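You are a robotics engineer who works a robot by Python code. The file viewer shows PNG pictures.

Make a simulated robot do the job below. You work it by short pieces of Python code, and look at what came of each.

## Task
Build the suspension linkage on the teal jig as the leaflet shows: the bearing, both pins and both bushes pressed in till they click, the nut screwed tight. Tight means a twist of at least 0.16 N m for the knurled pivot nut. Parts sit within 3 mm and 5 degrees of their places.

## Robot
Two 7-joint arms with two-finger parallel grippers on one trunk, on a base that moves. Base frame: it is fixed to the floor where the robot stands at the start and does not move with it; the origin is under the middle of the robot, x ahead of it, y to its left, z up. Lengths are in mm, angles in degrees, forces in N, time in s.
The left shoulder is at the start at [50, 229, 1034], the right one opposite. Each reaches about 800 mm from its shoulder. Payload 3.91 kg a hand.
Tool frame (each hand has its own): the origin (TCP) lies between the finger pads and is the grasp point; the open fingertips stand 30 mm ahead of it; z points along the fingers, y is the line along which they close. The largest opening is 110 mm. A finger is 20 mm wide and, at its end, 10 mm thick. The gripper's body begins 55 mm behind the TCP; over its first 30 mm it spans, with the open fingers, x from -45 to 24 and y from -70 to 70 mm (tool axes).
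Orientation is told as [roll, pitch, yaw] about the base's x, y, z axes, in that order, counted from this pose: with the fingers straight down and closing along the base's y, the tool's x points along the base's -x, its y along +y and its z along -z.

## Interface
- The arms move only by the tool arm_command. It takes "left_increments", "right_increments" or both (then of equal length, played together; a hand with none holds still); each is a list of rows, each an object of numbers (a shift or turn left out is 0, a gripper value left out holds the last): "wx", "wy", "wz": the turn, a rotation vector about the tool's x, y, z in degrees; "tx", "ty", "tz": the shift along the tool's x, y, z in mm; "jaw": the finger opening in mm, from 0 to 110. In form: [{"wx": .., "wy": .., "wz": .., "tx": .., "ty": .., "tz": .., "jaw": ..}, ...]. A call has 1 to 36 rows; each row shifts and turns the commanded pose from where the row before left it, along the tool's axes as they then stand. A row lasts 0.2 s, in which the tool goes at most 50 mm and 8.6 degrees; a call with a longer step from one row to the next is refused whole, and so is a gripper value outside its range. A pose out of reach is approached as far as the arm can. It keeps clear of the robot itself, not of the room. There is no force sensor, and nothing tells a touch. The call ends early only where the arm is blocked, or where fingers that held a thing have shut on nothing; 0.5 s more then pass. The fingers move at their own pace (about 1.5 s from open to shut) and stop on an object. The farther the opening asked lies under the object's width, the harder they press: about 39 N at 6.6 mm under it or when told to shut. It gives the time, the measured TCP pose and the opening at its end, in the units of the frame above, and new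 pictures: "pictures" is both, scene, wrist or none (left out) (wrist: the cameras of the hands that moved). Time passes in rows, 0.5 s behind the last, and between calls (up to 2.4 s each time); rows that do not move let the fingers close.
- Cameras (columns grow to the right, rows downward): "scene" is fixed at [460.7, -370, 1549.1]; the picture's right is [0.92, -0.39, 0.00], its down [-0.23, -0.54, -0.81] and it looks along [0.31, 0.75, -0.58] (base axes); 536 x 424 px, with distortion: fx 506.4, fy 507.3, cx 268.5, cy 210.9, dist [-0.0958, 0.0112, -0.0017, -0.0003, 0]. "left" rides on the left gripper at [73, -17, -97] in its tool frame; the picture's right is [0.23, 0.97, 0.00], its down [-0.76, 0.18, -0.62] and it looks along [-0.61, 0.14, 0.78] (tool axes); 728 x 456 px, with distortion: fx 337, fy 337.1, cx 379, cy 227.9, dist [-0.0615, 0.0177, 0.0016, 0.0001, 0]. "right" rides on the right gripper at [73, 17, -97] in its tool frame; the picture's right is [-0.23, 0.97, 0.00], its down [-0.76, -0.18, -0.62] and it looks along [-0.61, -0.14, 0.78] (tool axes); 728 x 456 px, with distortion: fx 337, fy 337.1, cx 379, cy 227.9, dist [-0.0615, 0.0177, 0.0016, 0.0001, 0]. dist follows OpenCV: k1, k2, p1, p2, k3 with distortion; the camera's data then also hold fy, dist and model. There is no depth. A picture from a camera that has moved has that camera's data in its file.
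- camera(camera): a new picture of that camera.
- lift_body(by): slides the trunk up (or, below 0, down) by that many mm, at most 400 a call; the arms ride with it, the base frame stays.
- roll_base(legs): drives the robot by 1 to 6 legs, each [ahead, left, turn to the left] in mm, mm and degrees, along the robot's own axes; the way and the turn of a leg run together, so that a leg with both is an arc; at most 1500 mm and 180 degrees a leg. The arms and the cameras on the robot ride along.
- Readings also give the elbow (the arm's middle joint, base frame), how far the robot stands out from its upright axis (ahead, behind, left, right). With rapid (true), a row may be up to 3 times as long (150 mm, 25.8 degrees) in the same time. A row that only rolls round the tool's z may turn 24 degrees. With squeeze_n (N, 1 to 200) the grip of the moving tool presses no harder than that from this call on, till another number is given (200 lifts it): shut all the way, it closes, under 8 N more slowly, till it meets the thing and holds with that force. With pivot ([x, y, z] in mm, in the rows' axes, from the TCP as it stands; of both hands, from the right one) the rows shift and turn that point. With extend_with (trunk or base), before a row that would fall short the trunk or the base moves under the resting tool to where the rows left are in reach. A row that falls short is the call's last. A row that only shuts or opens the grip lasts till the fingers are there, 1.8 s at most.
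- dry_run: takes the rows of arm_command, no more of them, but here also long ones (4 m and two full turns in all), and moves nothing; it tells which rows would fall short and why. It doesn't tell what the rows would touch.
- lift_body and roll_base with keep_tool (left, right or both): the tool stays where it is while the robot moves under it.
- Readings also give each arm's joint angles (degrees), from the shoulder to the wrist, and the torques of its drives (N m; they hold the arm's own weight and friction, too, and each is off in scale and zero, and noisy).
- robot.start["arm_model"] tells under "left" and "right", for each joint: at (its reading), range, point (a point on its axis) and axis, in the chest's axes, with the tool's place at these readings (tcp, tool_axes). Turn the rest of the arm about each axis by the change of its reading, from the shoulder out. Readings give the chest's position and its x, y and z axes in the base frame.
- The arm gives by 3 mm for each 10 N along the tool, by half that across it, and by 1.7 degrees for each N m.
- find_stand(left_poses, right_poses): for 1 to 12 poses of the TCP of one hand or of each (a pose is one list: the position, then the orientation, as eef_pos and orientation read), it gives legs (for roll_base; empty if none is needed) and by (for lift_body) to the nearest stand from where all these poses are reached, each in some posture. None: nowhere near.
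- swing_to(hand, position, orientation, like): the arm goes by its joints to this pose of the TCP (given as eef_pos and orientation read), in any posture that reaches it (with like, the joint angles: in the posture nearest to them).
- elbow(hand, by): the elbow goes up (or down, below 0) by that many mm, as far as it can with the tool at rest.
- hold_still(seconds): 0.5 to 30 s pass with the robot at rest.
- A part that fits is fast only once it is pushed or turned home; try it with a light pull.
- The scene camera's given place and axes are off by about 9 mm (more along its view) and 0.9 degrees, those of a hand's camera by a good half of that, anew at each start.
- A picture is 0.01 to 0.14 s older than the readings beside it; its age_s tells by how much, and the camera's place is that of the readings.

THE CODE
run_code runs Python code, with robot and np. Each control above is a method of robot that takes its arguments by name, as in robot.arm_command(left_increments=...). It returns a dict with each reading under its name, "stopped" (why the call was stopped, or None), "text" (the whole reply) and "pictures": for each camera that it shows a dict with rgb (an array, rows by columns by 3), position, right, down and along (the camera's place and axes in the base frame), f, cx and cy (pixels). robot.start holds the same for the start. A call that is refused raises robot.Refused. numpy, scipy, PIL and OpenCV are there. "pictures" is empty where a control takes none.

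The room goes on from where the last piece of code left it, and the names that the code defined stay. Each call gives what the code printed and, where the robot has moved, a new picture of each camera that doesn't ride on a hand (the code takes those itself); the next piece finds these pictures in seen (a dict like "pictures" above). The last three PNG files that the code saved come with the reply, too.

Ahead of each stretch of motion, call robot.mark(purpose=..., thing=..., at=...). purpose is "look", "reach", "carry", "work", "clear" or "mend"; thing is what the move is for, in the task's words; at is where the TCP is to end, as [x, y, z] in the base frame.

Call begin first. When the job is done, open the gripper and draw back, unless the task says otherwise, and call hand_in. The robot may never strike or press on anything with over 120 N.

Request:
begin()

```text
The code runs in /workdir/runs/start0.
t: 0.0
left_eef_pos: [394.0, 441.1, 1125.2]
left_orientation: [0.0, 0.0, -0.1]
left_finger_gap: 109.9
left_joint angles: [-12.6, 127.1, 28.7, 80.3, 124.9, -106.2, 9.1]
left_joint torques: [7.0, 10.02, 6.87, -4.56, -0.03, -0.03, 0.1]
left_elbow: [107.8, 472.3, 1219.2]
right_eef_pos: [415.9, 18.0, 1225.1]
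right_orientation: [-0.1, 0.0, -0.1]
right_finger_gap: 109.9
right_joint angles: [142.0, -4.9, -105.1, 42.5, -39.6, 115.2, -127.9]
right_joint torques: [10.5, 4.25, 2.85, -4.08, -0.09, -0.06, 0.06]
right_elbow: [243.4, -181.4, 1270.6]
trunk travel left (down, up): [-254.0, 249.0]
robot x, y, heading: [-1.6, 0.1, -0.1]
stands out: [464.0, 295.0, 539.0, 295.0]
chest position: [-0.6, 0.5, 1034.3]
chest axes: [[1.0, 0.0, 0.0], [0.0, 1.0, 0.0], [0.0, 0.0, 1.0]]
at 0 s; pictures: scene
```

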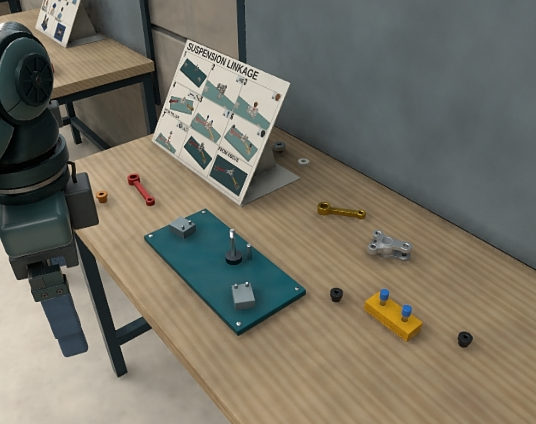

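```python
from PIL import Image
import cv2, os
print(robot.start.keys())
print(robot.start['text'])
print(robot.start['arm_model'])
P={}
for c in ['scene','left','right']:
    r=robot.camera(camera=c)
    print(r.keys(), r['text'])
    p=r['pictures'][c]; P[c]=p
    print({k:v for k,v in p.items() if k!='rgb'})
    im=Image.fromarray(p['rgb'])
    im=im.resize((im.width*2,im.height*2),Image.LANCZOS)
    im.save(f'{c}0.png')
```

```text
dict_keys(['stopped', 'text', 't', 'left_eef_pos', 'left_orientation', 'left_finger_gap', 'left_joint angles', 'left_joint torques', 'left_elbow', 'right_eef_pos', 'right_orientation', 'right_finger_gap', 'right_joint angles', 'right_joint torques', 'right_elbow', 'trunk travel left (down, up)', 'robot x, y, heading', 'stands out', 'chest position', 'chest axes', 'pictures', 'arm_model'])
t: 0.0
left_eef_pos: [394.0, 441.1, 1125.2]
left_orientation: [0.0, 0.0, -0.1]
left_finger_gap: 109.9
left_joint angles: [-12.6, 127.1, 28.7, 80.3, 124.9, -106.2, 9.1]
left_joint torques: [7.0, 10.02, 6.87, -4.56, -0.03, -0.03, 0.1]
left_elbow: [107.8, 472.3, 1219.2]
right_eef_pos: [415.9, 18.0, 1225.1]
right_orientation: [-0.1, 0.0, -0.1]
right_finger_gap: 109.9
right_joint angles: [142.0, -4.9, -105.1, 42.5, -39.6, 115.2, -127.9]
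right_joint torques: [10.5, 4.25, 2.85, -4.08, -0.09, -0.06, 0.06]
right_elbow: [243.4, -181.4, 1270.6]
trunk travel left (down, up): [-254.0, 249.0]
robot x, y, heading: [-1.6, 0.1, -0.1]
stands out: [464.0, 295.0, 539.0, 295.0]
chest position: [-0.6, 0.5, 1034.3]
chest axes: [[1.0, 0.0, 0.0], [0.0, 1.0, 0.0], [0.0, 0.0, 1.0]]
{'left': {'at': [-12.57, 127.11, 28.66, 80.32, 124.91, -106.18, 9.1], 'range': [[-66.0, 170.0], [-23.0, 147.0], [-147.0, 147.0], [2.0, 144.0], [-164.0, 164.0], [-115.0, 115.0], [-172.0, 172.0]], 'point': [[50.0, 164.6, 0.0], [50.0, 229.0, 0.0], [62.2, 303.2, 54.8], [109.5, 470.4, 186.2], [200.0, 472.6, 224.0], [393.5, 441.8, 280.8], [393.5, 441.8, 225.8]], 'axis': [[0.0, -1.0, 0.0], [0.976, 0.0, -0.2177], [-0.1313, -0.7975, -0.5889], [0.3158, 0.5294, -0.7874], [-0.9484, 0.1512, -0.2787], [-0.1574, -0.9875, -0.0002], [-0.0002, -0.0002, 1.0]], 'slides': [False, False, False, False, False, False, False], 'tcp': [393.5, 441.8, 90.8], 'tool_axes': [[-1.0, -0.0008, -0.0002], [-0.0008, 1.0, 0.0002], [0.0002, 0.0002, -1.0]]}, 'right': {'at': [142.0, -4.93, -105.08, 42.55, -39.61, 115.16, -127.9], 'range': [[-66.0, 170.0], [-23.0, 147.0], [-147.0, 147.0], [2.0, 144.0], [-164.0, 164.0], [-115.0, 115.0], [-172.0, 172.0]], 'point': [[50.0, -164.6, 0.0], [50.0, -229.0, 0.0], [107.0, -221.0, 73.0], [243.2, -183.1, 238.9], [302.6, -127.6, 293.7], [416.0, 18.0, 380.6], [416.1, 18.0, 325.6]], 'axis': [[0.0, -1.0, 0.0], [0.7881, 0.0, -0.6156], [0.6133, 0.0859, 0.7851], [-0.7747, 0.2592, 0.5768], [0.556, 0.7138, 0.4259], [-0.7889, 0.6145, -0.0001], [0.0006, 0.0005, -1.0]], 'slides': [False, False, False, False, False, False, False], 'tcp': [416.1, 18.1, 190.6], 'tool_axes': [[-1.0, 0.0003, -0.0006], [0.0003, 1.0, 0.0005], [0.0006, 0.0005, -1.0]]}}
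dict_keys(['stopped', 'text', 'taken', 'pictures']) taken
{'position': array([ 460.7, -370. , 1549.1]), 'right': array([ 0.9222, -0.3866,  0.    ]), 'down': array([-0.2252, -0.5373, -0.8128]), 'along': array([ 0.3143,  0.7496, -0.5826]), 'f': 506.4, 'cx': 268.5, 'cy': 210.9, 'fy': 507.3, 'dist': array([-0.0958,  0.0112, -0.0017, -0.0003,  0.    ]), 'model': 'radial', 'age_s': 0.044}
dict_keys(['stopped', 'text', 'taken', 'pictures']) taken
{'position': array([ 319.6,  424.6, 1221.2]), 'right': array([-2.290e-01,  9.735e-01,  7.000e-04]), 'down': array([0.761 , 0.1786, 0.6237]), 'along': array([ 0.6069,  0.1433, -0.7817]), 'f': 337.0, 'cx': 379.0, 'cy': 227.9, 'fy': 337.1, 'dist': array([-0.0615,  0.0177,  0.0016,  0.0001,  0.    ]), 'model': 'radial', 'age_s': 0.054}
dict_keys(['stopped', 'text', 'taken', 'pictures']) taken
{'position': array([ 342.8,   34.3, 1322.6]), 'right': array([2.281e-01, 9.737e-01, 3.000e-04]), 'down': array([ 0.7615, -0.1787,  0.6231]), 'along': array([ 0.6067, -0.1419, -0.7822]), 'f': 337.0, 'cx': 379.0, 'cy': 227.9, 'fy': 337.1, 'dist': array([-0.0615,  0.0177,  0.0016,  0.0001,  0.    ]), 'model': 'radial', 'age_s': 0.046}
at 0 s; pictures: scene0.png, left0.png, right0.png
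```

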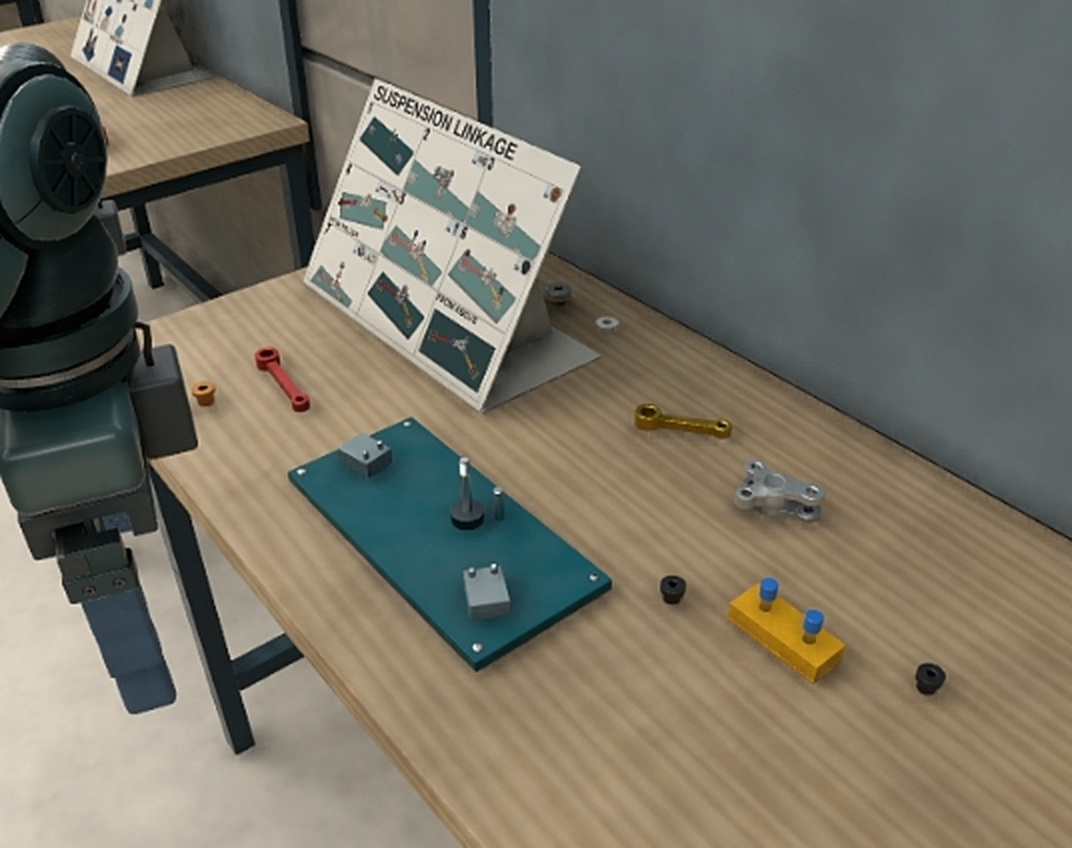

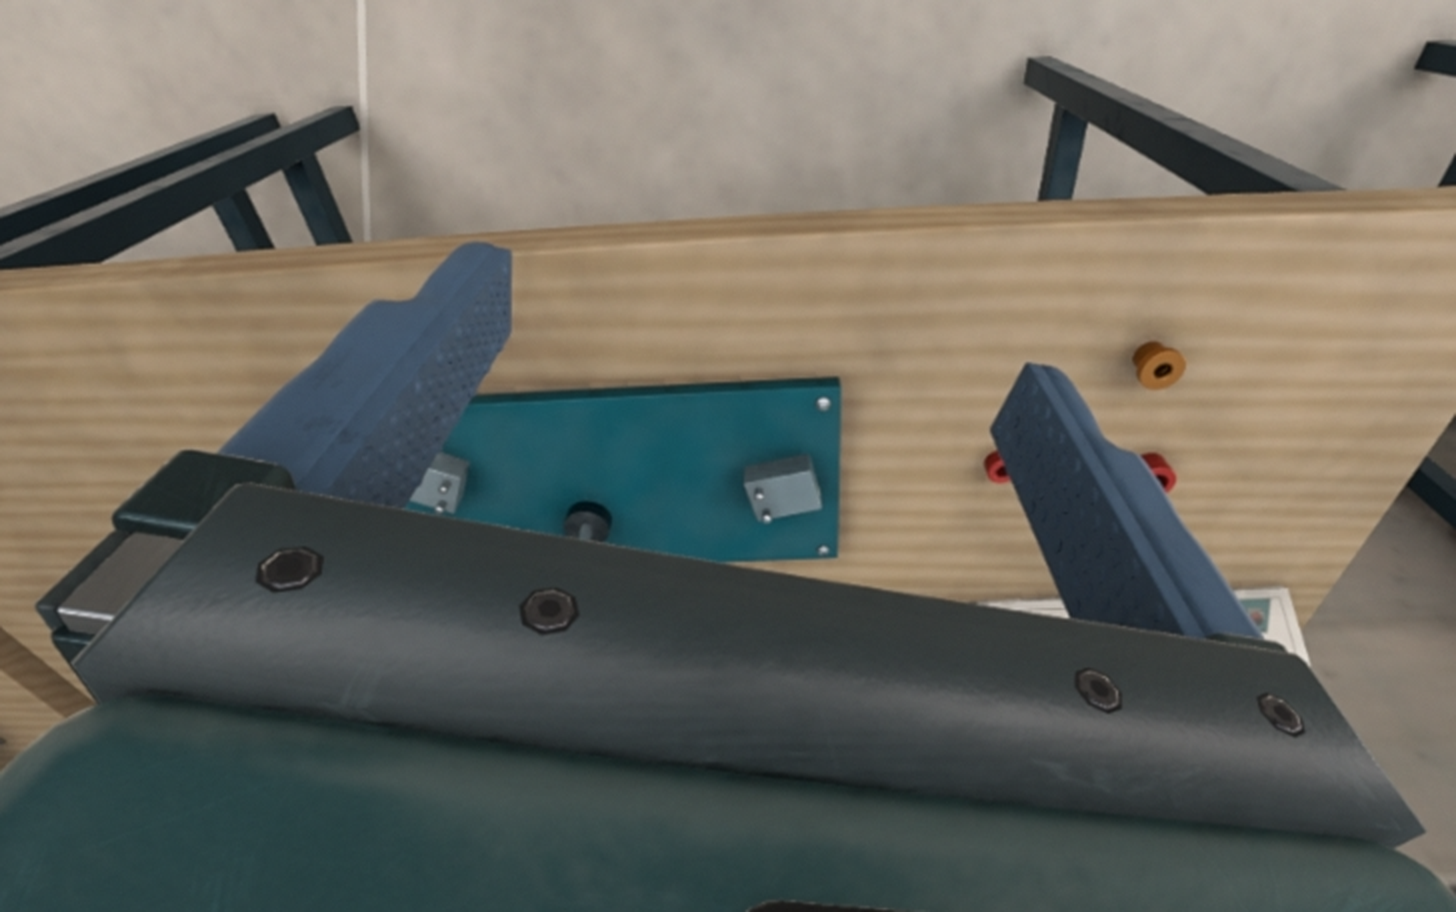

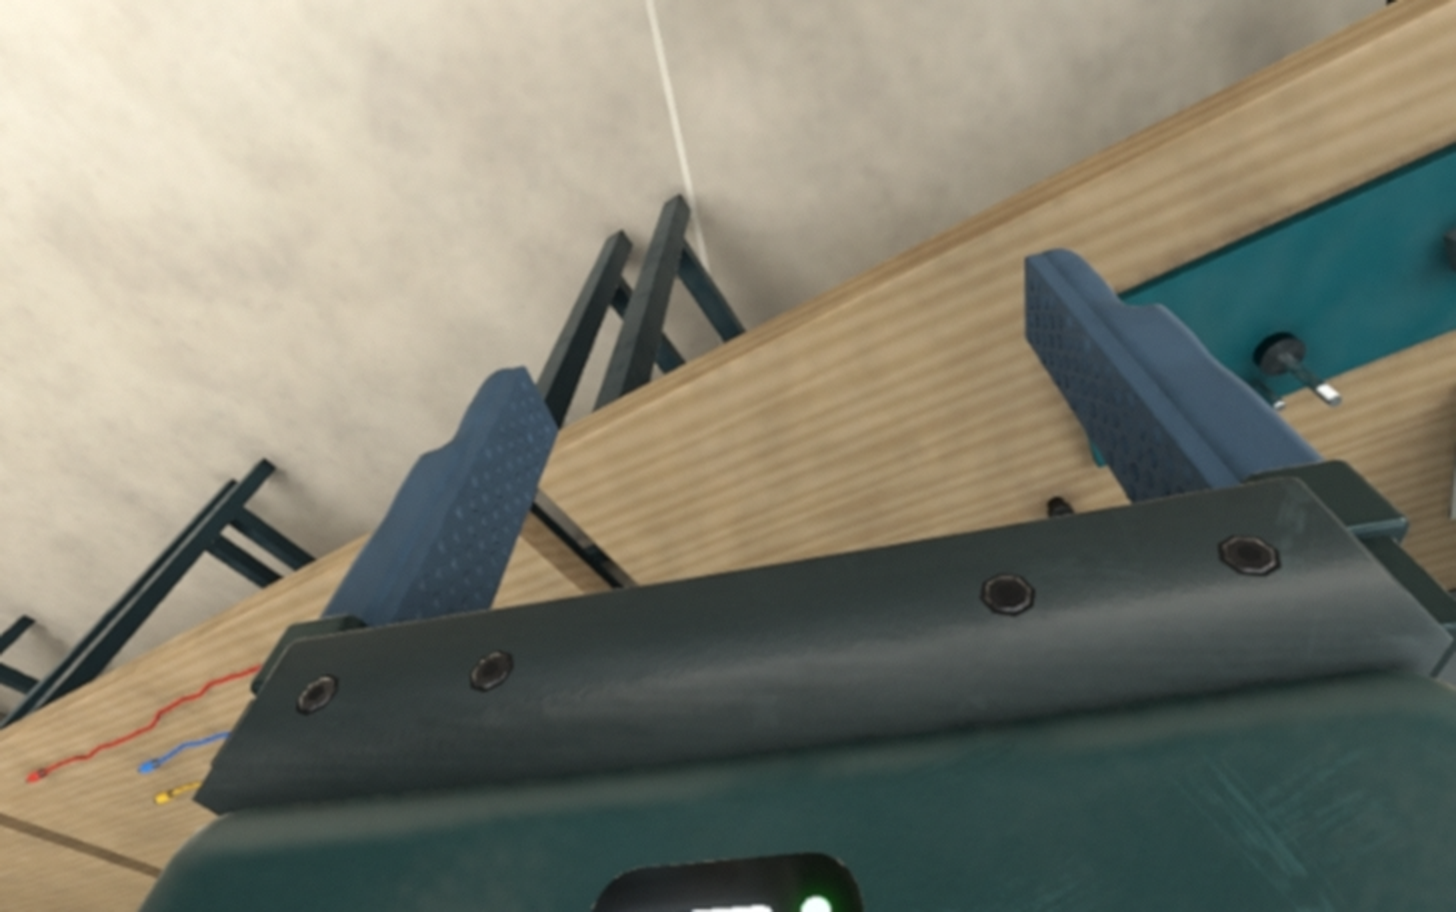

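```python
def grab(c,n=8):
    ims=[]
    for i in range(n):
        p=robot.camera(camera=c)['pictures'][c]; ims.append(p['rgb'].astype(np.float32))
    p=dict(p); p['avg']=np.mean(ims,0); p['sd']=np.std(ims,0).mean(); return p
S=grab('scene',16); print(S['sd'])
def crop(p,x0,y0,x1,y1,s,name,grid=False):
    a=p['avg'] if 'avg' in p else p['rgb']
    a=np.clip(a,0,255).astype(np.uint8)[y0:y1,x0:x1]
    a=cv2.resize(a,None,fx=s,fy=s,interpolation=cv2.INTER_CUBIC)
    if grid:
        for x in range((x0+9)//10*10,x1,10):
            X=int((x-x0+0.5)*s); cv2.line(a,(X,0),(X,8),(255,0,0),1)
            if x%20==0: cv2.putText(a,str(x),(X-10,20),cv2.FONT_HERSHEY_SIMPLEX,0.4,(255,0,0),1)
        for y in range((y0+9)//10*10,y1,10):
            Y=int((y-y0+0.5)*s); cv2.line(a,(0,Y),(8,Y),(255,0,0),1)
            if y%20==0: cv2.putText(a,str(y),(10,Y+4),cv2.FONT_HERSHEY_SIMPLEX,0.4,(255,0,0),1)
    Image.fromarray(a).save(name)
crop(S,140,30,320,215,6,'a.png',True)
crop(S,130,190,320,340,6,'b.png',True)
crop(S,300,190,490,360,6,'c.png',True)
```

```text
0.72869265
at 0 s; pictures: a.png, b.png, c.png
```

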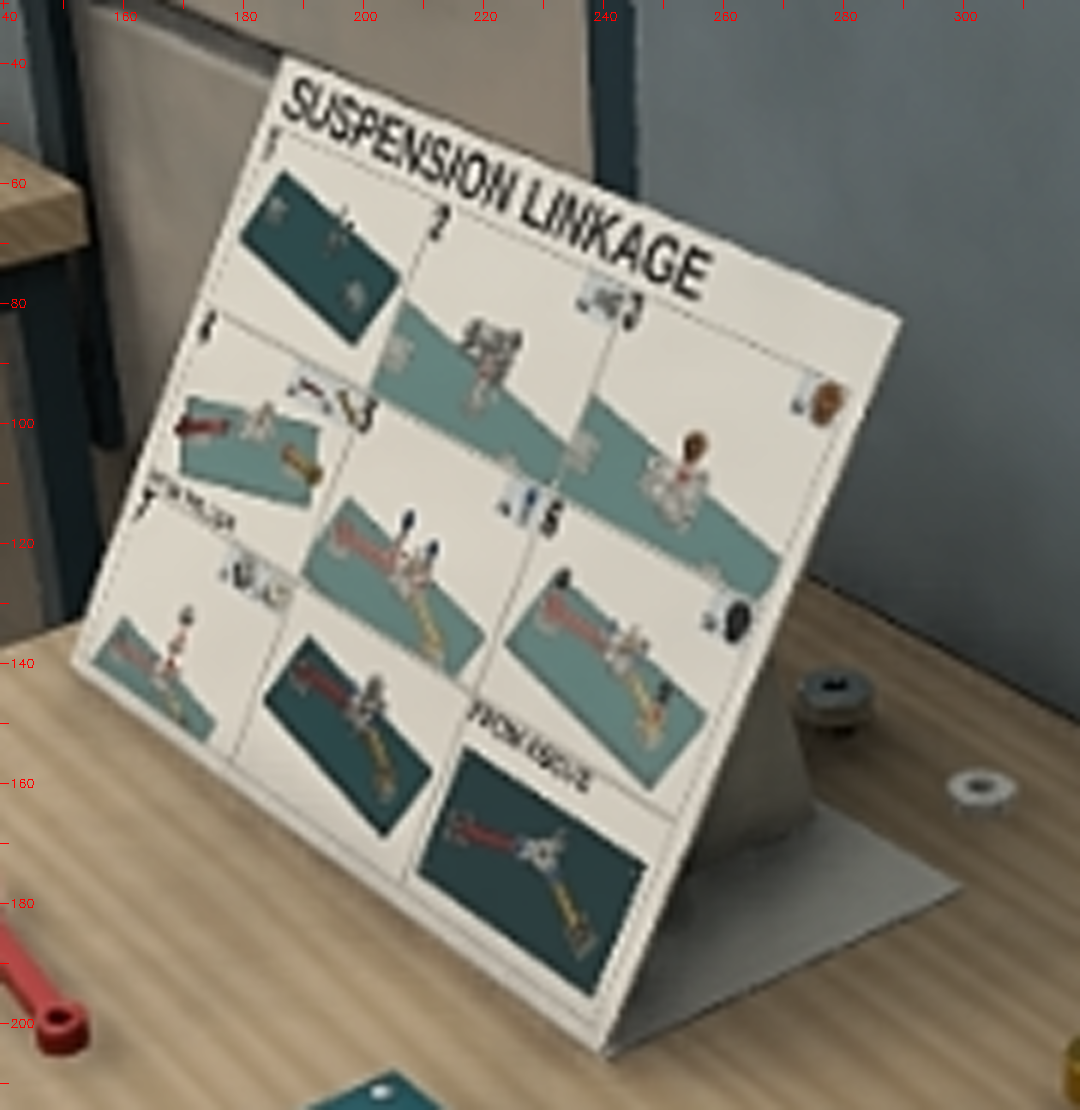

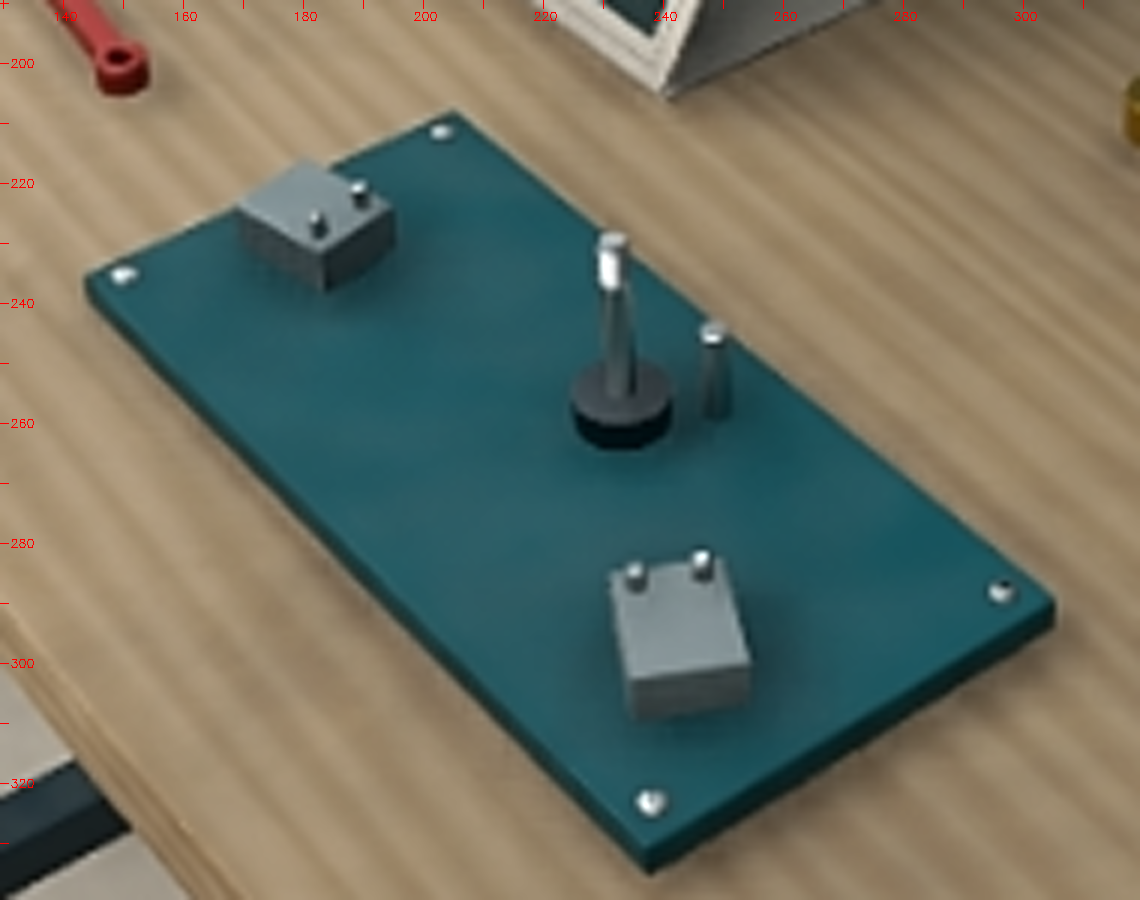

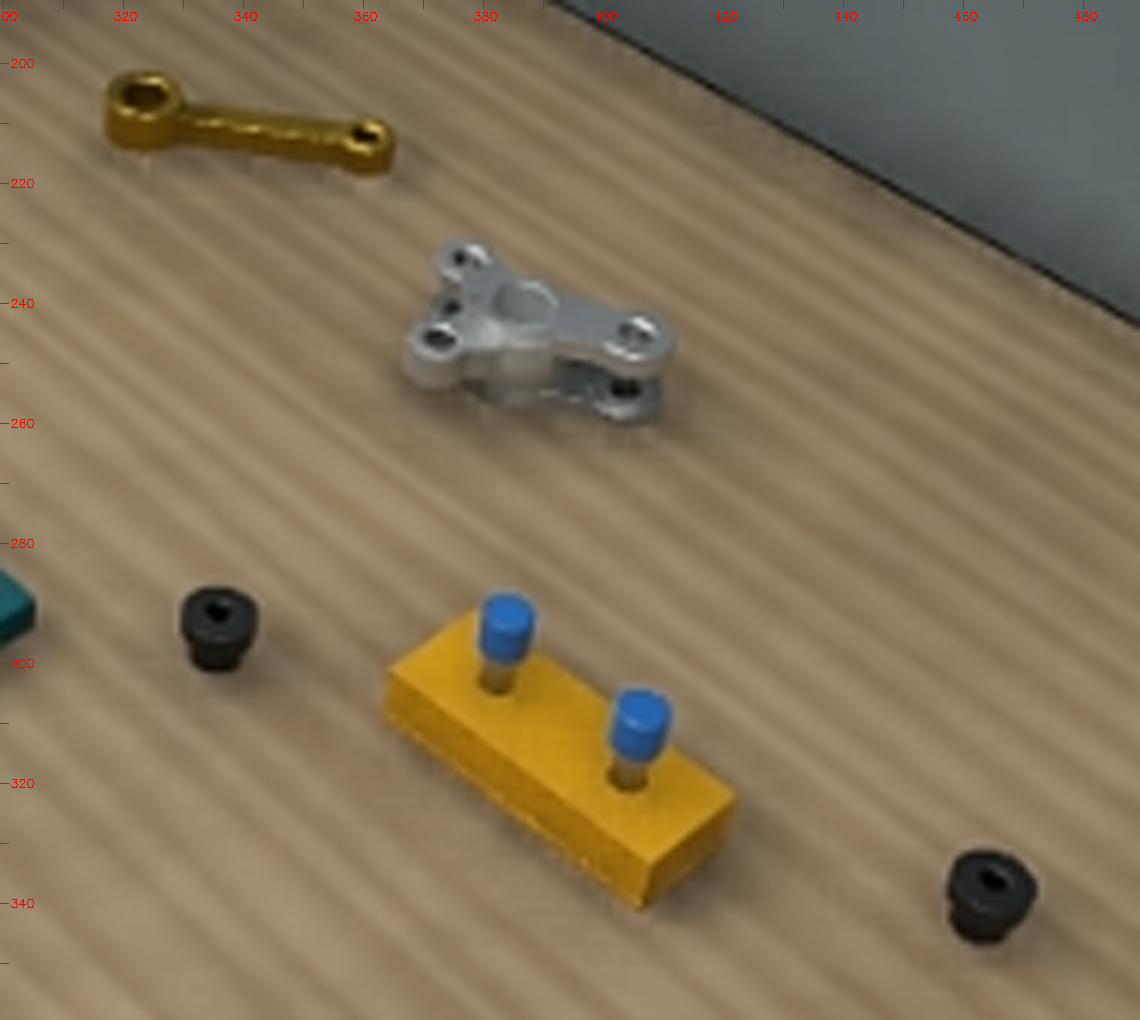

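```python
L0=grab('left',8); R0=grab('right',8)
def K(p): return np.array([[p['f'],0,p['cx']],[0,p['fy'],p['cy']],[0,0,1.]])
def Rm(p): return np.stack([p['right'],p['down'],p['along']],1)
def ray(p,uv):
    x=cv2.undistortPointsIter(np.array([[uv]],float),K(p),np.array(p['dist']),None,None,(3,50,1e-9))[0,0]
    d=Rm(p)@np.array([x[0],x[1],1]); return np.array(p['position'],float),d/np.linalg.norm(d)
def proj(p,X):
    X=np.atleast_2d(np.array(X,float)); Xc=(X-p['position'])@Rm(p)
    return cv2.projectPoints(Xc,np.zeros(3),np.zeros(3),K(p),np.array(p['dist']))[0][:,0]
def onz(p,uv,z):
    o,d=ray(p,uv); return o+d*(z-o[2])/d[2]
def tri(obs):
    A=np.zeros((3,3));b=np.zeros(3)
    rs=[ray(p,uv) for p,uv in obs]
    for o,d in rs:
        M=np.eye(3)-np.outer(d,d);A+=M;b+=M@o
    X=np.linalg.solve(A,b); return X,[float(np.linalg.norm(np.cross(X-o,d))) for o,d in rs]
src=np.float32([[140+284/6-.5,30+55/6-.5],[140+903/6-.5,30+320/6-.5],[140+603/6-.5,30+1056/6-.5],[140+70/6-.5,30+660/6-.5]])
H=cv2.getPerspectiveTransform(src,np.float32([[0,0],[1300,0],[1300,1000],[0,1000]]))
a=cv2.warpPerspective(S['avg'],H,(1300,1000),flags=cv2.INTER_LANCZOS4)
Image.fromarray(np.clip(a,0,255).astype(np.uint8)).save('a.png')
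crop(L0,190,160,430,300,5,'b.png',True)
crop(R0,500,60,728,280,5,'c.png',True)
```

```text
at 0 s; pictures: a.png, b.png, c.png
```

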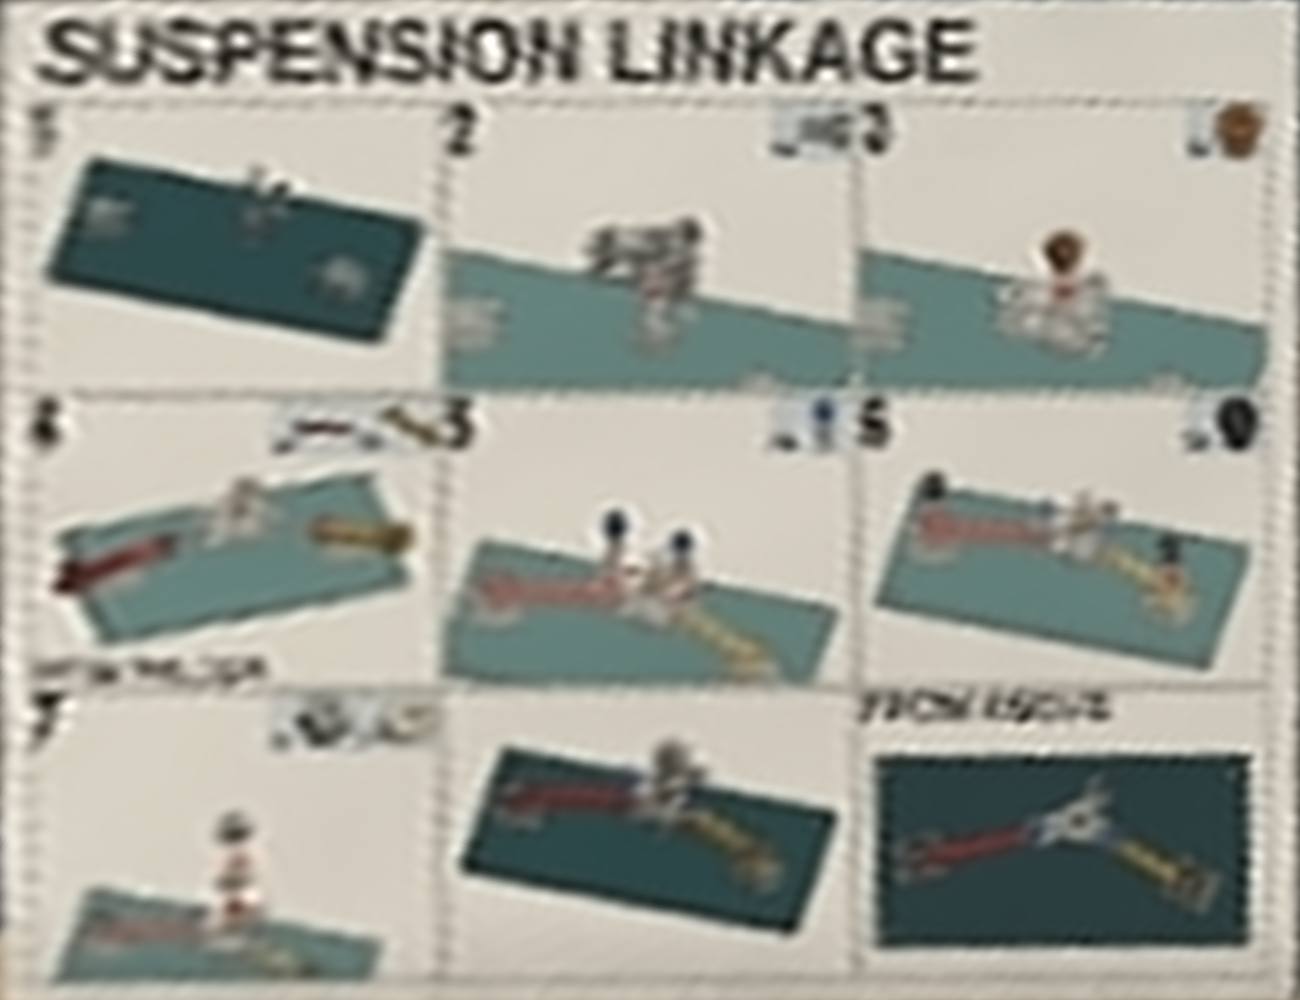

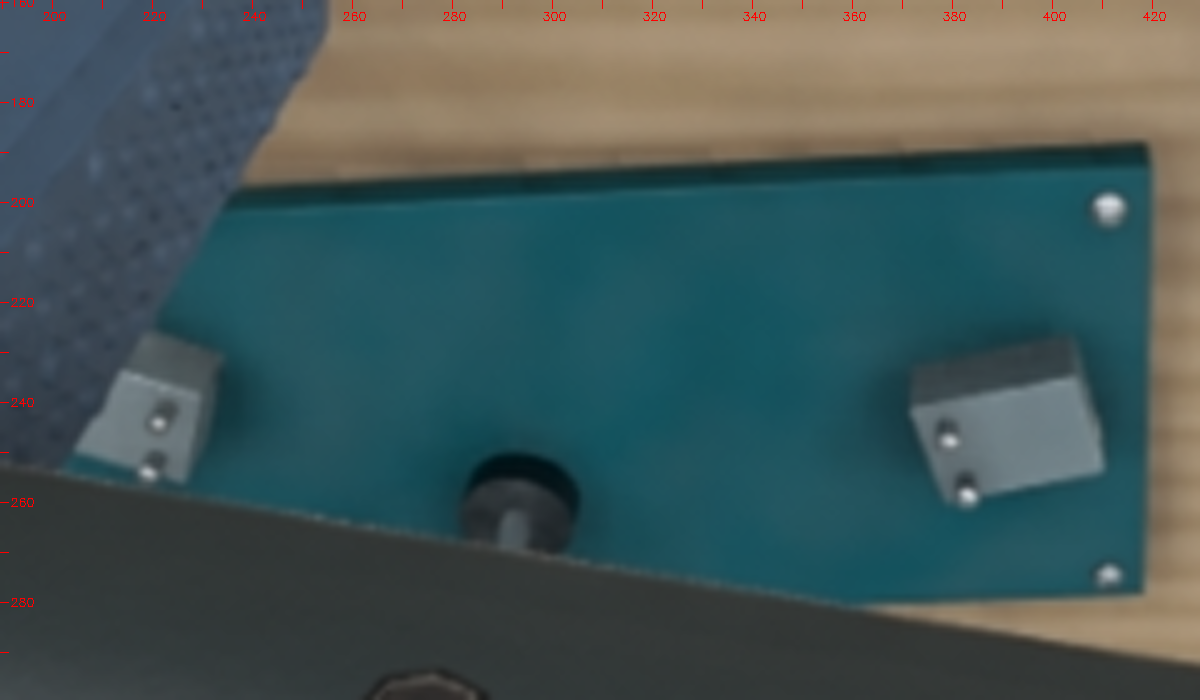

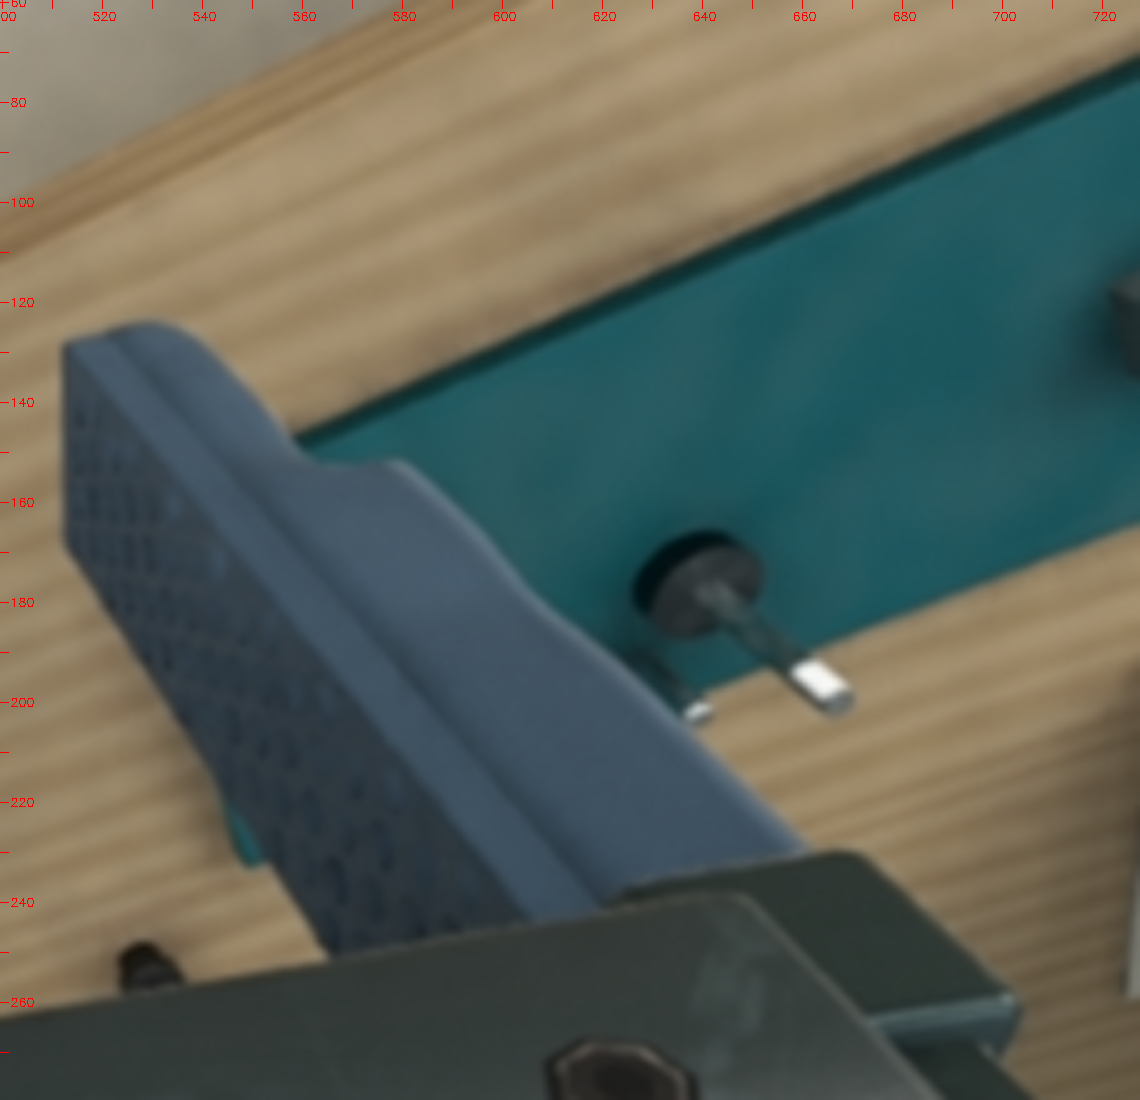

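```python
np.set_printoptions(precision=1,suppress=True)
def uv(x0,y0,s): return lambda X,Y:(x0+X/s-.5,y0+Y/s-.5)
sb=uv(130,190,6); lb=uv(190,160,5); rb=uv(500,60,5); sc=uv(300,190,6); sa=uv(140,30,6); f2=uv(0,0,2)
for n,o in dict(
 scrNL=[(S,sb(123,274)),(L0,lb(1108,208))],
 scrFL=[(S,sb(441,131)),(L0,lb(1108,575))],
 pegL1=[(S,sb(317,218)),(L0,lb(948,438))],
 pegL2=[(S,sb(360,187)),(L0,lb(967,494))],
 pegR1=[(S,sb(635,570)),(L0,lb(159,421))],
 pegR2=[(S,sb(702,558)),(L0,lb(149,471))],
 boss=[(S,sb(621,391)),(L0,lb(516,520)),(R0,rb(707,591))],
 studtop=[(S,sb(613,240)),(R0,rb(838,700))],
 stoptop=[(S,sb(713,328)),(R0,rb(700,716))],
 bearing=[(S,f2(203,387)),(L0,f2(1162,369))],
).items(): print(n,*tri(o))
```

```text
scrNL [551.6 523.  863. ] [5.460248837182761, 5.46024883718288]
scrFL [685.  563.7 861.3] [6.290745038683697, 6.290745038683882]
pegL1 [619.9 497.  885.5] [6.3292124857572025, 6.329212485757018]
pegL2 [638.7 507.  886.4] [6.793988174086673, 6.793988174086661]
pegR1 [665.  286.2 883.3] [6.133705746986082, 6.13370574698636]
pegR2 [685.7 282.4 883.4] [6.715587096057451, 6.715587096057456]
boss [693.9 382.8 868.2] [7.815670693901847, 4.756620099859134, 3.0802003662488704]
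studtop [699.1 390.2 927.7] [6.087570588447819, 6.087570588447685]
stoptop [729.4 379.7 889. ] [5.613483522947398, 5.613483522947533]
bearing [473.1 718.1 872.6] [6.525668175819635, 6.525668175819549]
at 0 s; pictures: none, as the robot has not moved
```

```python
pts=dict(
 jigNL=(sb(85,278),860),jigFL=(sb(455,110),860),jigFR=(sb(1057,600),860),jigNR=(sb(650,848),860),
 gold_big=(sc(143,93),864),gold_small=(sc(366,134),860),
 rock_c=(sc(525,301),878),rock_a=(sc(466,257),878),rock_b=(sc(637,331),878),rock_t=(sc(436,336),878),
 bush1=(sc(219,609),870),bush2=(sc(992,879),870),pin1=(sc(508,610),900),pin2=(sc(643,707),900),
 nut=(sa(835,685),870),washer=(sa(982,787),853),
 red_big=(f2(267,354),864),red_small=(sb(120,56),860),
 lfBL=(sa(70,660),851),lfBR=(sa(603,1056),851),lfbase=(sa(962,886),851),
 tabNL=(f2(150,463),850),tabN2=(f2(474,847),850),tabFL=(f2(555,255),850),tabFR=(f2(1071,540),850),tabL=(f2(305,268),850))
for n,(u,z) in pts.items(): print(n,onz(S,u,z))
# top-down ortho view
def ortho(p,z,x0,x1,y0,y1,s,name=None,grid=50):
    xs=np.arange(x1,x0,-1/s); ys=np.arange(y1,y0,-1/s)
    XX,YY=np.meshgrid(xs,ys,indexing='ij')
    Pw=np.stack([XX,YY,np.full_like(XX,z)],-1).reshape(-1,3)
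    Xc=(Pw-p['position'])@Rm(p); x=Xc[:,0]/Xc[:,2]; y=Xc[:,1]/Xc[:,2]; r2=x*x+y*y
    k1,k2,p1,p2,k3=p['dist']; c=1+k1*r2+k2*r2*r2
    u=p['f']*(x*c+2*p1*x*y+p2*(r2+2*x*x))+p['cx']; v=p['fy']*(y*c+p1*(r2+2*y*y)+2*p2*x*y)+p['cy']
    u[Xc[:,2]<=0]=-99
    a=p['avg'] if 'avg' in p else p['rgb']
    o=cv2.remap(np.clip(a,0,255).astype(np.uint8),u.reshape(XX.shape).astype(np.float32),v.reshape(XX.shape).astype(np.float32),cv2.INTER_CUBIC)
    if grid:
        for x in range(int(np.ceil(x0/grid)*grid),int(x1),grid):
            r=int((x1-x)*s); cv2.line(o,(0,r),(10,r),(255,0,0),1); cv2.putText(o,str(x),(12,r+4),0,0.4,(255,0,0),1)
        for y in range(int(np.ceil(y0/grid)*grid),int(y1),grid):
            cc=int((y1-y)*s); cv2.line(o,(cc,0),(cc,10),(255,0,0),1); cv2.putText(o,str(y),(cc-10,22),0,0.4,(255,0,0),1)
    if name: Image.fromarray(o).save(name)
    return o
_=ortho(S,853,300,1250,-200,1000,1,'a.png')
```

```text
jigNL [543.  535.9 860. ]
jigFL [699.8 585.6 860. ]
jigFR [798.2 249.7 860. ]
jigNR [642.3 202.9 860. ]
gold_big [959.  483.4 864. ]
gold_small [1029.3  429.9  860. ]
rock_c [1013.9  299.9  878. ]
rock_a [1008.3  329.6  878. ]
rock_b [1040.9  270.2  878. ]
rock_t [974.3 295.7 878. ]
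bush1 [844.4 214.6 870. ]
bush2 [997.7  27.2 870. ]
pin1 [907.9 153.7 900. ]
pin2 [922.3 103.8 900. ]
nut [979.5 793.1 870. ]
washer [1015.1  706.4  853. ]
red_big [566.2 787.  864. ]
red_small [585.3 674.5 860. ]
lfBL [656.5 997.3 851. ]
lfBR [782.8 575.2 851. ]
lfbase [971.  635.7 851. ]
tabNL [400.3 627.4 850. ]
tabN2 [580.3  40.3 850. ]
tabFL [1033.7  928.7  850. ]
tabFR [1270.5  119.3  850. ]
tabL [ 667.3 1037.1  850. ]
at 0 s; pictures: a.png
```

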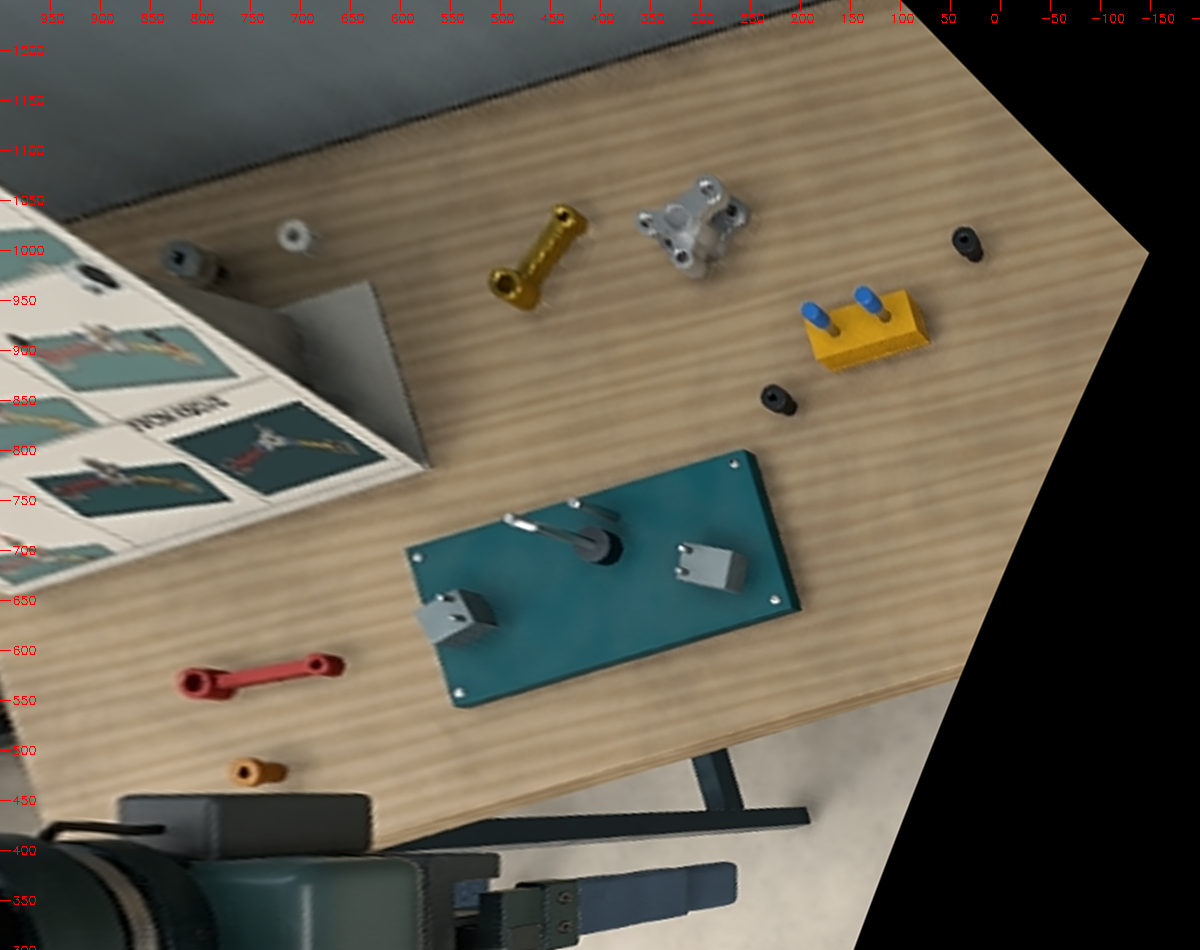

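```python
th=np.radians(16.5); A=np.array([np.cos(th),np.sin(th),0]); B=np.array([-np.sin(th),np.cos(th),0])
def ab(X): X=np.array(X,float); return np.array([X[0]*A[0]+X[1]*A[1],X[0]*B[0]+X[1]*B[1]]+list(X[2:]))
def xy(a,b,z=0): return A*a+B*b+np.array([0,0,z])
def legs_end(legs,st=(-1.6,0.1,-0.1)):
    x,y,h=st
    for f,l,t in legs:
        n=200
        for i in range(n):
            hh=np.radians(h+t*(i+.5)/n); x+=(f*np.cos(hh)-l*np.sin(hh))/n; y+=(f*np.sin(hh)+l*np.cos(hh))/n
        h+=t
    return x,y,h
for n,X in dict(jig=[694,383,900],rock=[1014,300,885],gold=[994,456,882],nut=[980,793,885],washer=[1015,706,881],bush2=[998,27,885],bear=[473,718,885]).items():
    for hand in ['left','right']:
        try:
            r=robot.find_stand(**{hand+'_poses':[X+[0,0,16.5]]})
            print(n,hand,{k:v for k,v in r.items() if k not in('text','pictures','stopped')})
            if r.get('legs'):
                e=legs_end(r['legs']); print('    ->',ab(e))
        except Exception as e: print(n,hand,e)
print(r['text'])
for n,u in dict(t2a=f2(306,122),t2b=f2(110,177),t2c=f2(212,71)).items(): print(n,ab(onz(S,u,850)))
for n,u in dict(legNL=f2(243,750)).items(): print(n,ab(onz(S,u,0)))
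for n,u in dict(legL=f2(1035,60),legR=f2(352,108),legR2=f2(275,115)).items(): print(n,ab(onz(L0,u,0)))
for n,u in dict(e=f2(1430,450),e2=f2(1310,620)).items(): print(n,ab(onz(L0,u,850)))
# leaflet top corners: assume same b as bottom corners
for u,b in [(sa(903,320),329),(sa(284,55),770)]:
    o,d=ray(S,u); t=(b-o@B)/(d@B); print(ab(o+t*d))
```

```text
jig left {'legs': [[225.0, 0.0, 0.0]], 'by': 0.0}
    -> [214.1 -63.7  -0.1]
jig right {'legs': [[300.0, 300.0, 0.0]], 'by': 0.0}
    -> [371.7 202.3  -0.1]
rock left {'legs': [[375.0, 0.0, 0.0], [0.0, 0.0, -30.0]], 'by': 0.0}
    -> [ 357.9 -106.6  -30.1]
rock right {'legs': [[300.0, 225.0, 0.0], [0.0, 0.0, 90.0]], 'by': 0.0}
    -> [350.3 130.5  89.9]
gold left {'legs': [[300.0, 225.0, 0.0], [0.0, 0.0, -60.0]], 'by': 0.0}
    -> [350.3 130.5 -60.1]
gold right {'legs': [[300.0, 225.0, 0.0], [0.0, 0.0, 90.0]], 'by': 0.0}
    -> [350.3 130.5  89.9]
nut left {'legs': [[225.0, 525.0, 0.0], [0.0, 0.0, -60.0]], 'by': 0.0}
    -> [364.1 439.4 -60.1]
nut right {'legs': [[225.0, 525.0, 0.0], [0.0, 0.0, 90.0]], 'by': 0.0}
    -> [364.1 439.4  89.9]
washer left {'legs': [[300.0, 375.0, 0.0], [0.0, 0.0, -60.0]], 'by': -100.0}
    -> [393.1 274.2 -60.1]
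washer right {'legs': [[225.0, 525.0, 0.0], [0.0, 0.0, 90.0]], 'by': 0.0}
    -> [364.1 439.4  89.9]
bush2 left {'legs': [[375.0, 0.0, 0.0], [0.0, 0.0, -30.0]], 'by': 0.0}
    -> [ 357.9 -106.6  -30.1]
bush2 right {'legs': [[375.0, 75.0, 0.0], [0.0, 0.0, 30.0]], 'by': 0.0}
    -> [379.3 -34.7  29.9]
bear left {'legs': [[75.0, 150.0, 0.0]], 'by': 0.0}
    -> [113.2 122.9  -0.1]
bear right {'legs': [[225.0, 525.0, 0.0]], 'by': 0.0}
    -> [364.1 439.4  -0.1]
legs: [[225.0, 525.0, 0.0]]
by: 0.0
t2a [1255.3 1395.2  850. ]
t2b [ 832.8 1372.5  850. ]
t2c [1260.4 1874.5  850. ]
legNL [633.6 733.    0. ]
legL [608.4 751.9  -0. ]
legR [ 610.1 -378.8    0. ]
legR2 [ 609.5 -516.5    0. ]
e [743.5 790.4 850. ]
e2 [941.1 791.7 850. ]
[1064.8  329.  1121.4]
[1064.3  770.  1120. ]
at 0 s; pictures: scene
```

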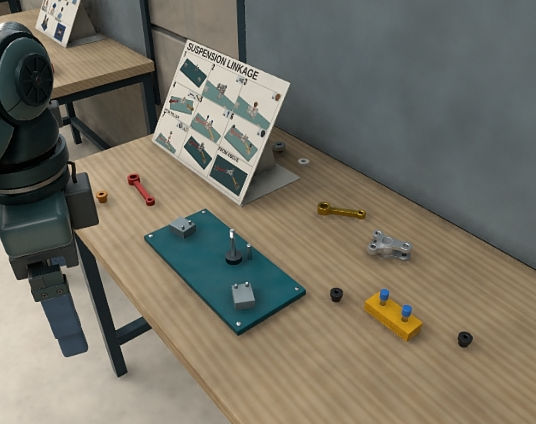

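```python
from scipy.spatial.transform import Rotation as Rot
from scipy.optimize import least_squares, minimize
import time
AM=robot.start['arm_model']
RB=np.diag([-1.,1,-1])
def ori2R(o): return Rot.from_euler('xyz',o,degrees=True).as_matrix()@RB
def R2ori(R): return Rot.from_matrix(R@RB).as_euler('xyz',degrees=True)
def rod(ax,a):
    ax=np.array(ax,float);ax/=np.linalg.norm(ax);Kx=np.array([[0,-ax[2],ax[1]],[ax[2],0,-ax[0]],[-ax[1],ax[0],0]])
    return np.eye(3)+np.sin(a)*Kx+(1-np.cos(a))*Kx@Kx
def fk(hand,q):
    m=AM[hand];R=np.eye(3);t=np.zeros(3);pts=[];axs=[]
    for i in range(7):
        p=np.array(m['point'][i]);Ri=rod(m['axis'][i],np.radians(q[i]-m['at'][i]))
        pts.append(R@p+t);axs.append(R@np.array(m['axis'][i]))
        t=R@(p-Ri@p)+t;R=R@Ri
    return R@np.array(m['tcp'])+t,R@np.array(m['tool_axes']).T,np.array(pts),np.array(axs)
for h in ['left','right']:
    r=fk(h,[0]*7); print(h); [print(x) for x in r]
t0=time.time()
for a in [900,950,1000,1030,1060,1100,1150,1200]:
  for b in [150,185]:
    r=robot.find_stand(left_poses=[list(xy(a,b+229,900))+[0,0,16.5]],right_poses=[list(xy(a,b-229,900))+[0,0,16.5]])
    print('both',a,b,r.get('legs'),r.get('by'), ab(legs_end(r['legs'])) if r.get('legs') else r['text'])
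for a in [1150,1180,1210,1240,1280,1330]:
  for b in [100,140]:
    r=robot.find_stand(right_poses=[list(xy(a,b,900))+[0,0,16.5]])
    print('r',a,b,r.get('legs'),r.get('by'), ab(legs_end(r['legs'])) if r.get('legs') else r['text'])
print(time.time()-t0)
```

```text
left
[  49.8  229.  -800. ]
[[-1. -0.  0.]
 [-0.  1. -0.]
 [-0. -0. -1.]]
[[  50.   164.6    0. ]
 [  50.   229.     0. ]
 [  50.   229.   -93. ]
 [  70.   229.  -310. ]
 [  49.9  229.  -406. ]
 [  49.9  229.1 -610. ]
 [  49.9  229.  -665. ]]
[[ 0. -1.  0.]
 [ 1.  0. -0.]
 [ 0.  0.  1.]
 [ 0. -1.  0.]
 [ 0.  0.  1.]
 [ 0. -1.  0.]
 [-0.  0.  1.]]
right
[  50.  -228.9 -800. ]
[[-1. -0.  0.]
 [-0.  1.  0.]
 [-0.  0. -1.]]
[[  50.  -164.6    0. ]
 [  50.  -229.     0. ]
 [  50.  -229.   -93. ]
 [  70.1 -229.  -310. ]
 [  50.1 -229.  -406. ]
 [  50.1 -229.  -610. ]
 [  50.  -228.9 -665. ]]
[[ 0. -1.  0.]
 [-1.  0. -0.]
 [ 0. -0. -1.]
 [-0. -1.  0.]
 [ 0.  0. -1.]
 [ 0. -1.  0.]
 [ 0.  0. -1.]]
both 900 150 [[375.0, 150.0, 0.0], [0.0, 0.0, 15.0]] 0.0 [400.7  37.2  14.9]
both 900 185 [[375.0, 150.0, 0.0], [0.0, 0.0, 15.0]] 0.0 [400.7  37.2  14.9]
both 950 150 [[375.0, 225.0, 0.0], [0.0, 0.0, 15.0]] 0.0 [422.1 109.   14.9]
both 950 185 [[375.0, 225.0, 0.0], [0.0, 0.0, 15.0]] 0.0 [422.1 109.   14.9]
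both 1000 150 [[375.0, 300.0, 0.0], [0.0, 0.0, 15.0]] 0.0 [443.6 180.9  14.9]
both 1000 185 [[375.0, 300.0, 0.0], [0.0, 0.0, 15.0]] 0.0 [443.6 180.9  14.9]
both 1030 150 [[375.0, 300.0, 0.0], [0.0, 0.0, 15.0]] 0.0 [443.6 180.9  14.9]
both 1030 185 [[375.0, 300.0, 0.0], [0.0, 0.0, 15.0]] 0.0 [443.6 180.9  14.9]
both 1060 150 [[375.0, 300.0, 0.0], [0.0, 0.0, 15.0]] 0.0 [443.6 180.9  14.9]
both 1060 185 [[375.0, 300.0, 0.0], [0.0, 0.0, 15.0]] 0.0 [443.6 180.9  14.9]
both 1100 150 None None legs: None
by: None
both 1100 185 None None legs: None
by: None
both 1150 150 None None legs: None
by: None
both 1150 185 None None legs: None
by: None
both 1200 150 None None legs: None
by: None
both 1200 185 None None legs: None
by: None
r 1150 100 [[300.0, 225.0, 0.0], [0.0, 0.0, 90.0]] 0.0 [350.3 130.5  89.9]
r 1150 140 [[300.0, 225.0, 0.0], [0.0, 0.0, 90.0]] 0.0 [350.3 130.5  89.9]
r 1180 100 None None legs: None
by: None
r 1180 140 None None legs: None
by: None
r 1210 100 None None legs: None
by: None
r 1210 140 None None legs: None
by: None
r 1240 100 None None legs: None
by: None
r 1240 140 None None legs: None
by: None
r 1280 100 None None legs: None
by: None
r 1280 140 None None legs: None
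by: None
r 1330 100 None None legs: None
by: None
r 1330 140 None None legs: None
by: None
6.28549337387085
at 0 s; pictures: scene
```

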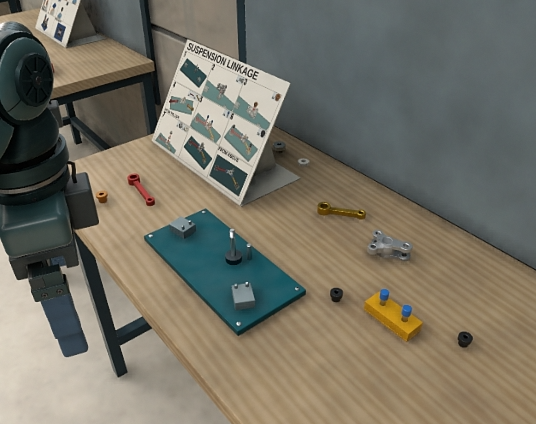

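```python
best={}
t0=time.time()
def note(r):
    if r.get('legs'):
        e=ab(legs_end(r['legs'])); k=round(e[2]); 
        if e[0]>best.get(k,[0])[0]: best[k]=list(e.round(0))+[r['by']]
        return True
for b in range(-100,800,60):
  for a in [1060,1075,1090,1105]:
    if not note(robot.find_stand(left_poses=[list(xy(a,b+229,900))+[0,0,16.5]],right_poses=[list(xy(a,b-229,900))+[0,0,16.5]])): break
  for a in [1140,1160,1180,1200,1220,1240]:
    if not note(robot.find_stand(right_poses=[list(xy(a,b,900))+[0,0,16.5]])): break
  for a in [1140,1160,1180,1200,1220,1240]:
    if not note(robot.find_stand(left_poses=[list(xy(a,b,900))+[0,0,16.5]])): break
  if time.time()-t0>50: break
print(b,best)
```

```text
740 {90: [np.float64(379.0), np.float64(-35.0), np.float64(90.0), -100.0], -60: [np.float64(393.0), np.float64(274.0), np.float64(-60.0), -100.0], 15: [np.float64(444.0), np.float64(181.0), np.float64(15.0), 0.0]}
at 0 s; pictures: scene
```

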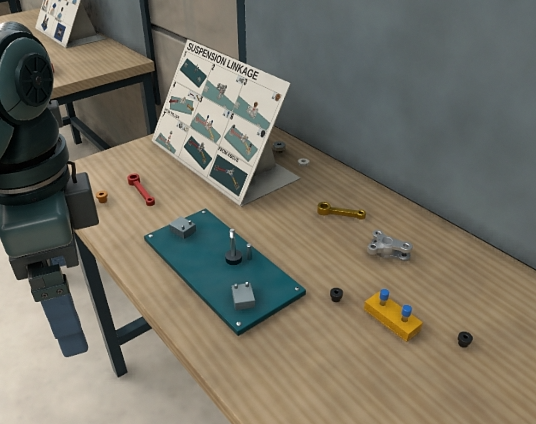

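```python
a=cv2.resize(np.clip(S['avg'],0,255).astype(np.uint8)[:400,:160],None,fx=3,fy=3,interpolation=cv2.INTER_CUBIC)
tcp=np.array([416,18,1225.])
for z,r in [(-30,10),(55,45),(135,45),(190,45)]:
    c=np.array([tcp+[r*np.cos(t),r*np.sin(t),z] for t in np.linspace(0,2*np.pi,40)])
    u=(proj(S,c)+.5)*3
    cv2.polylines(a,[u.astype(np.int32)],False,(255,255,0),1)
Image.fromarray(a).save('a.png')
crop(L0,150,100,290,260,7,'b.png',True)
crop(L0,480,165,620,325,7,'c.png',True)
for q4 in [2,8,20,30,40,120,130,140,144]:
    r=fk('right',[0,0,0,q4,0,0,0]); print(q4,np.linalg.norm(r[2][5]-r[2][1]))
```

```text
2 610.5806570656514
8 611.2832686323271
20 607.6660564763417
30 599.5634774416226
40 586.8991865615267
120 339.78986775045075
130 294.23211250853575
140 246.4466006135991
144 226.79120334190807
at 0 s; pictures: a.png, b.png, c.png
```

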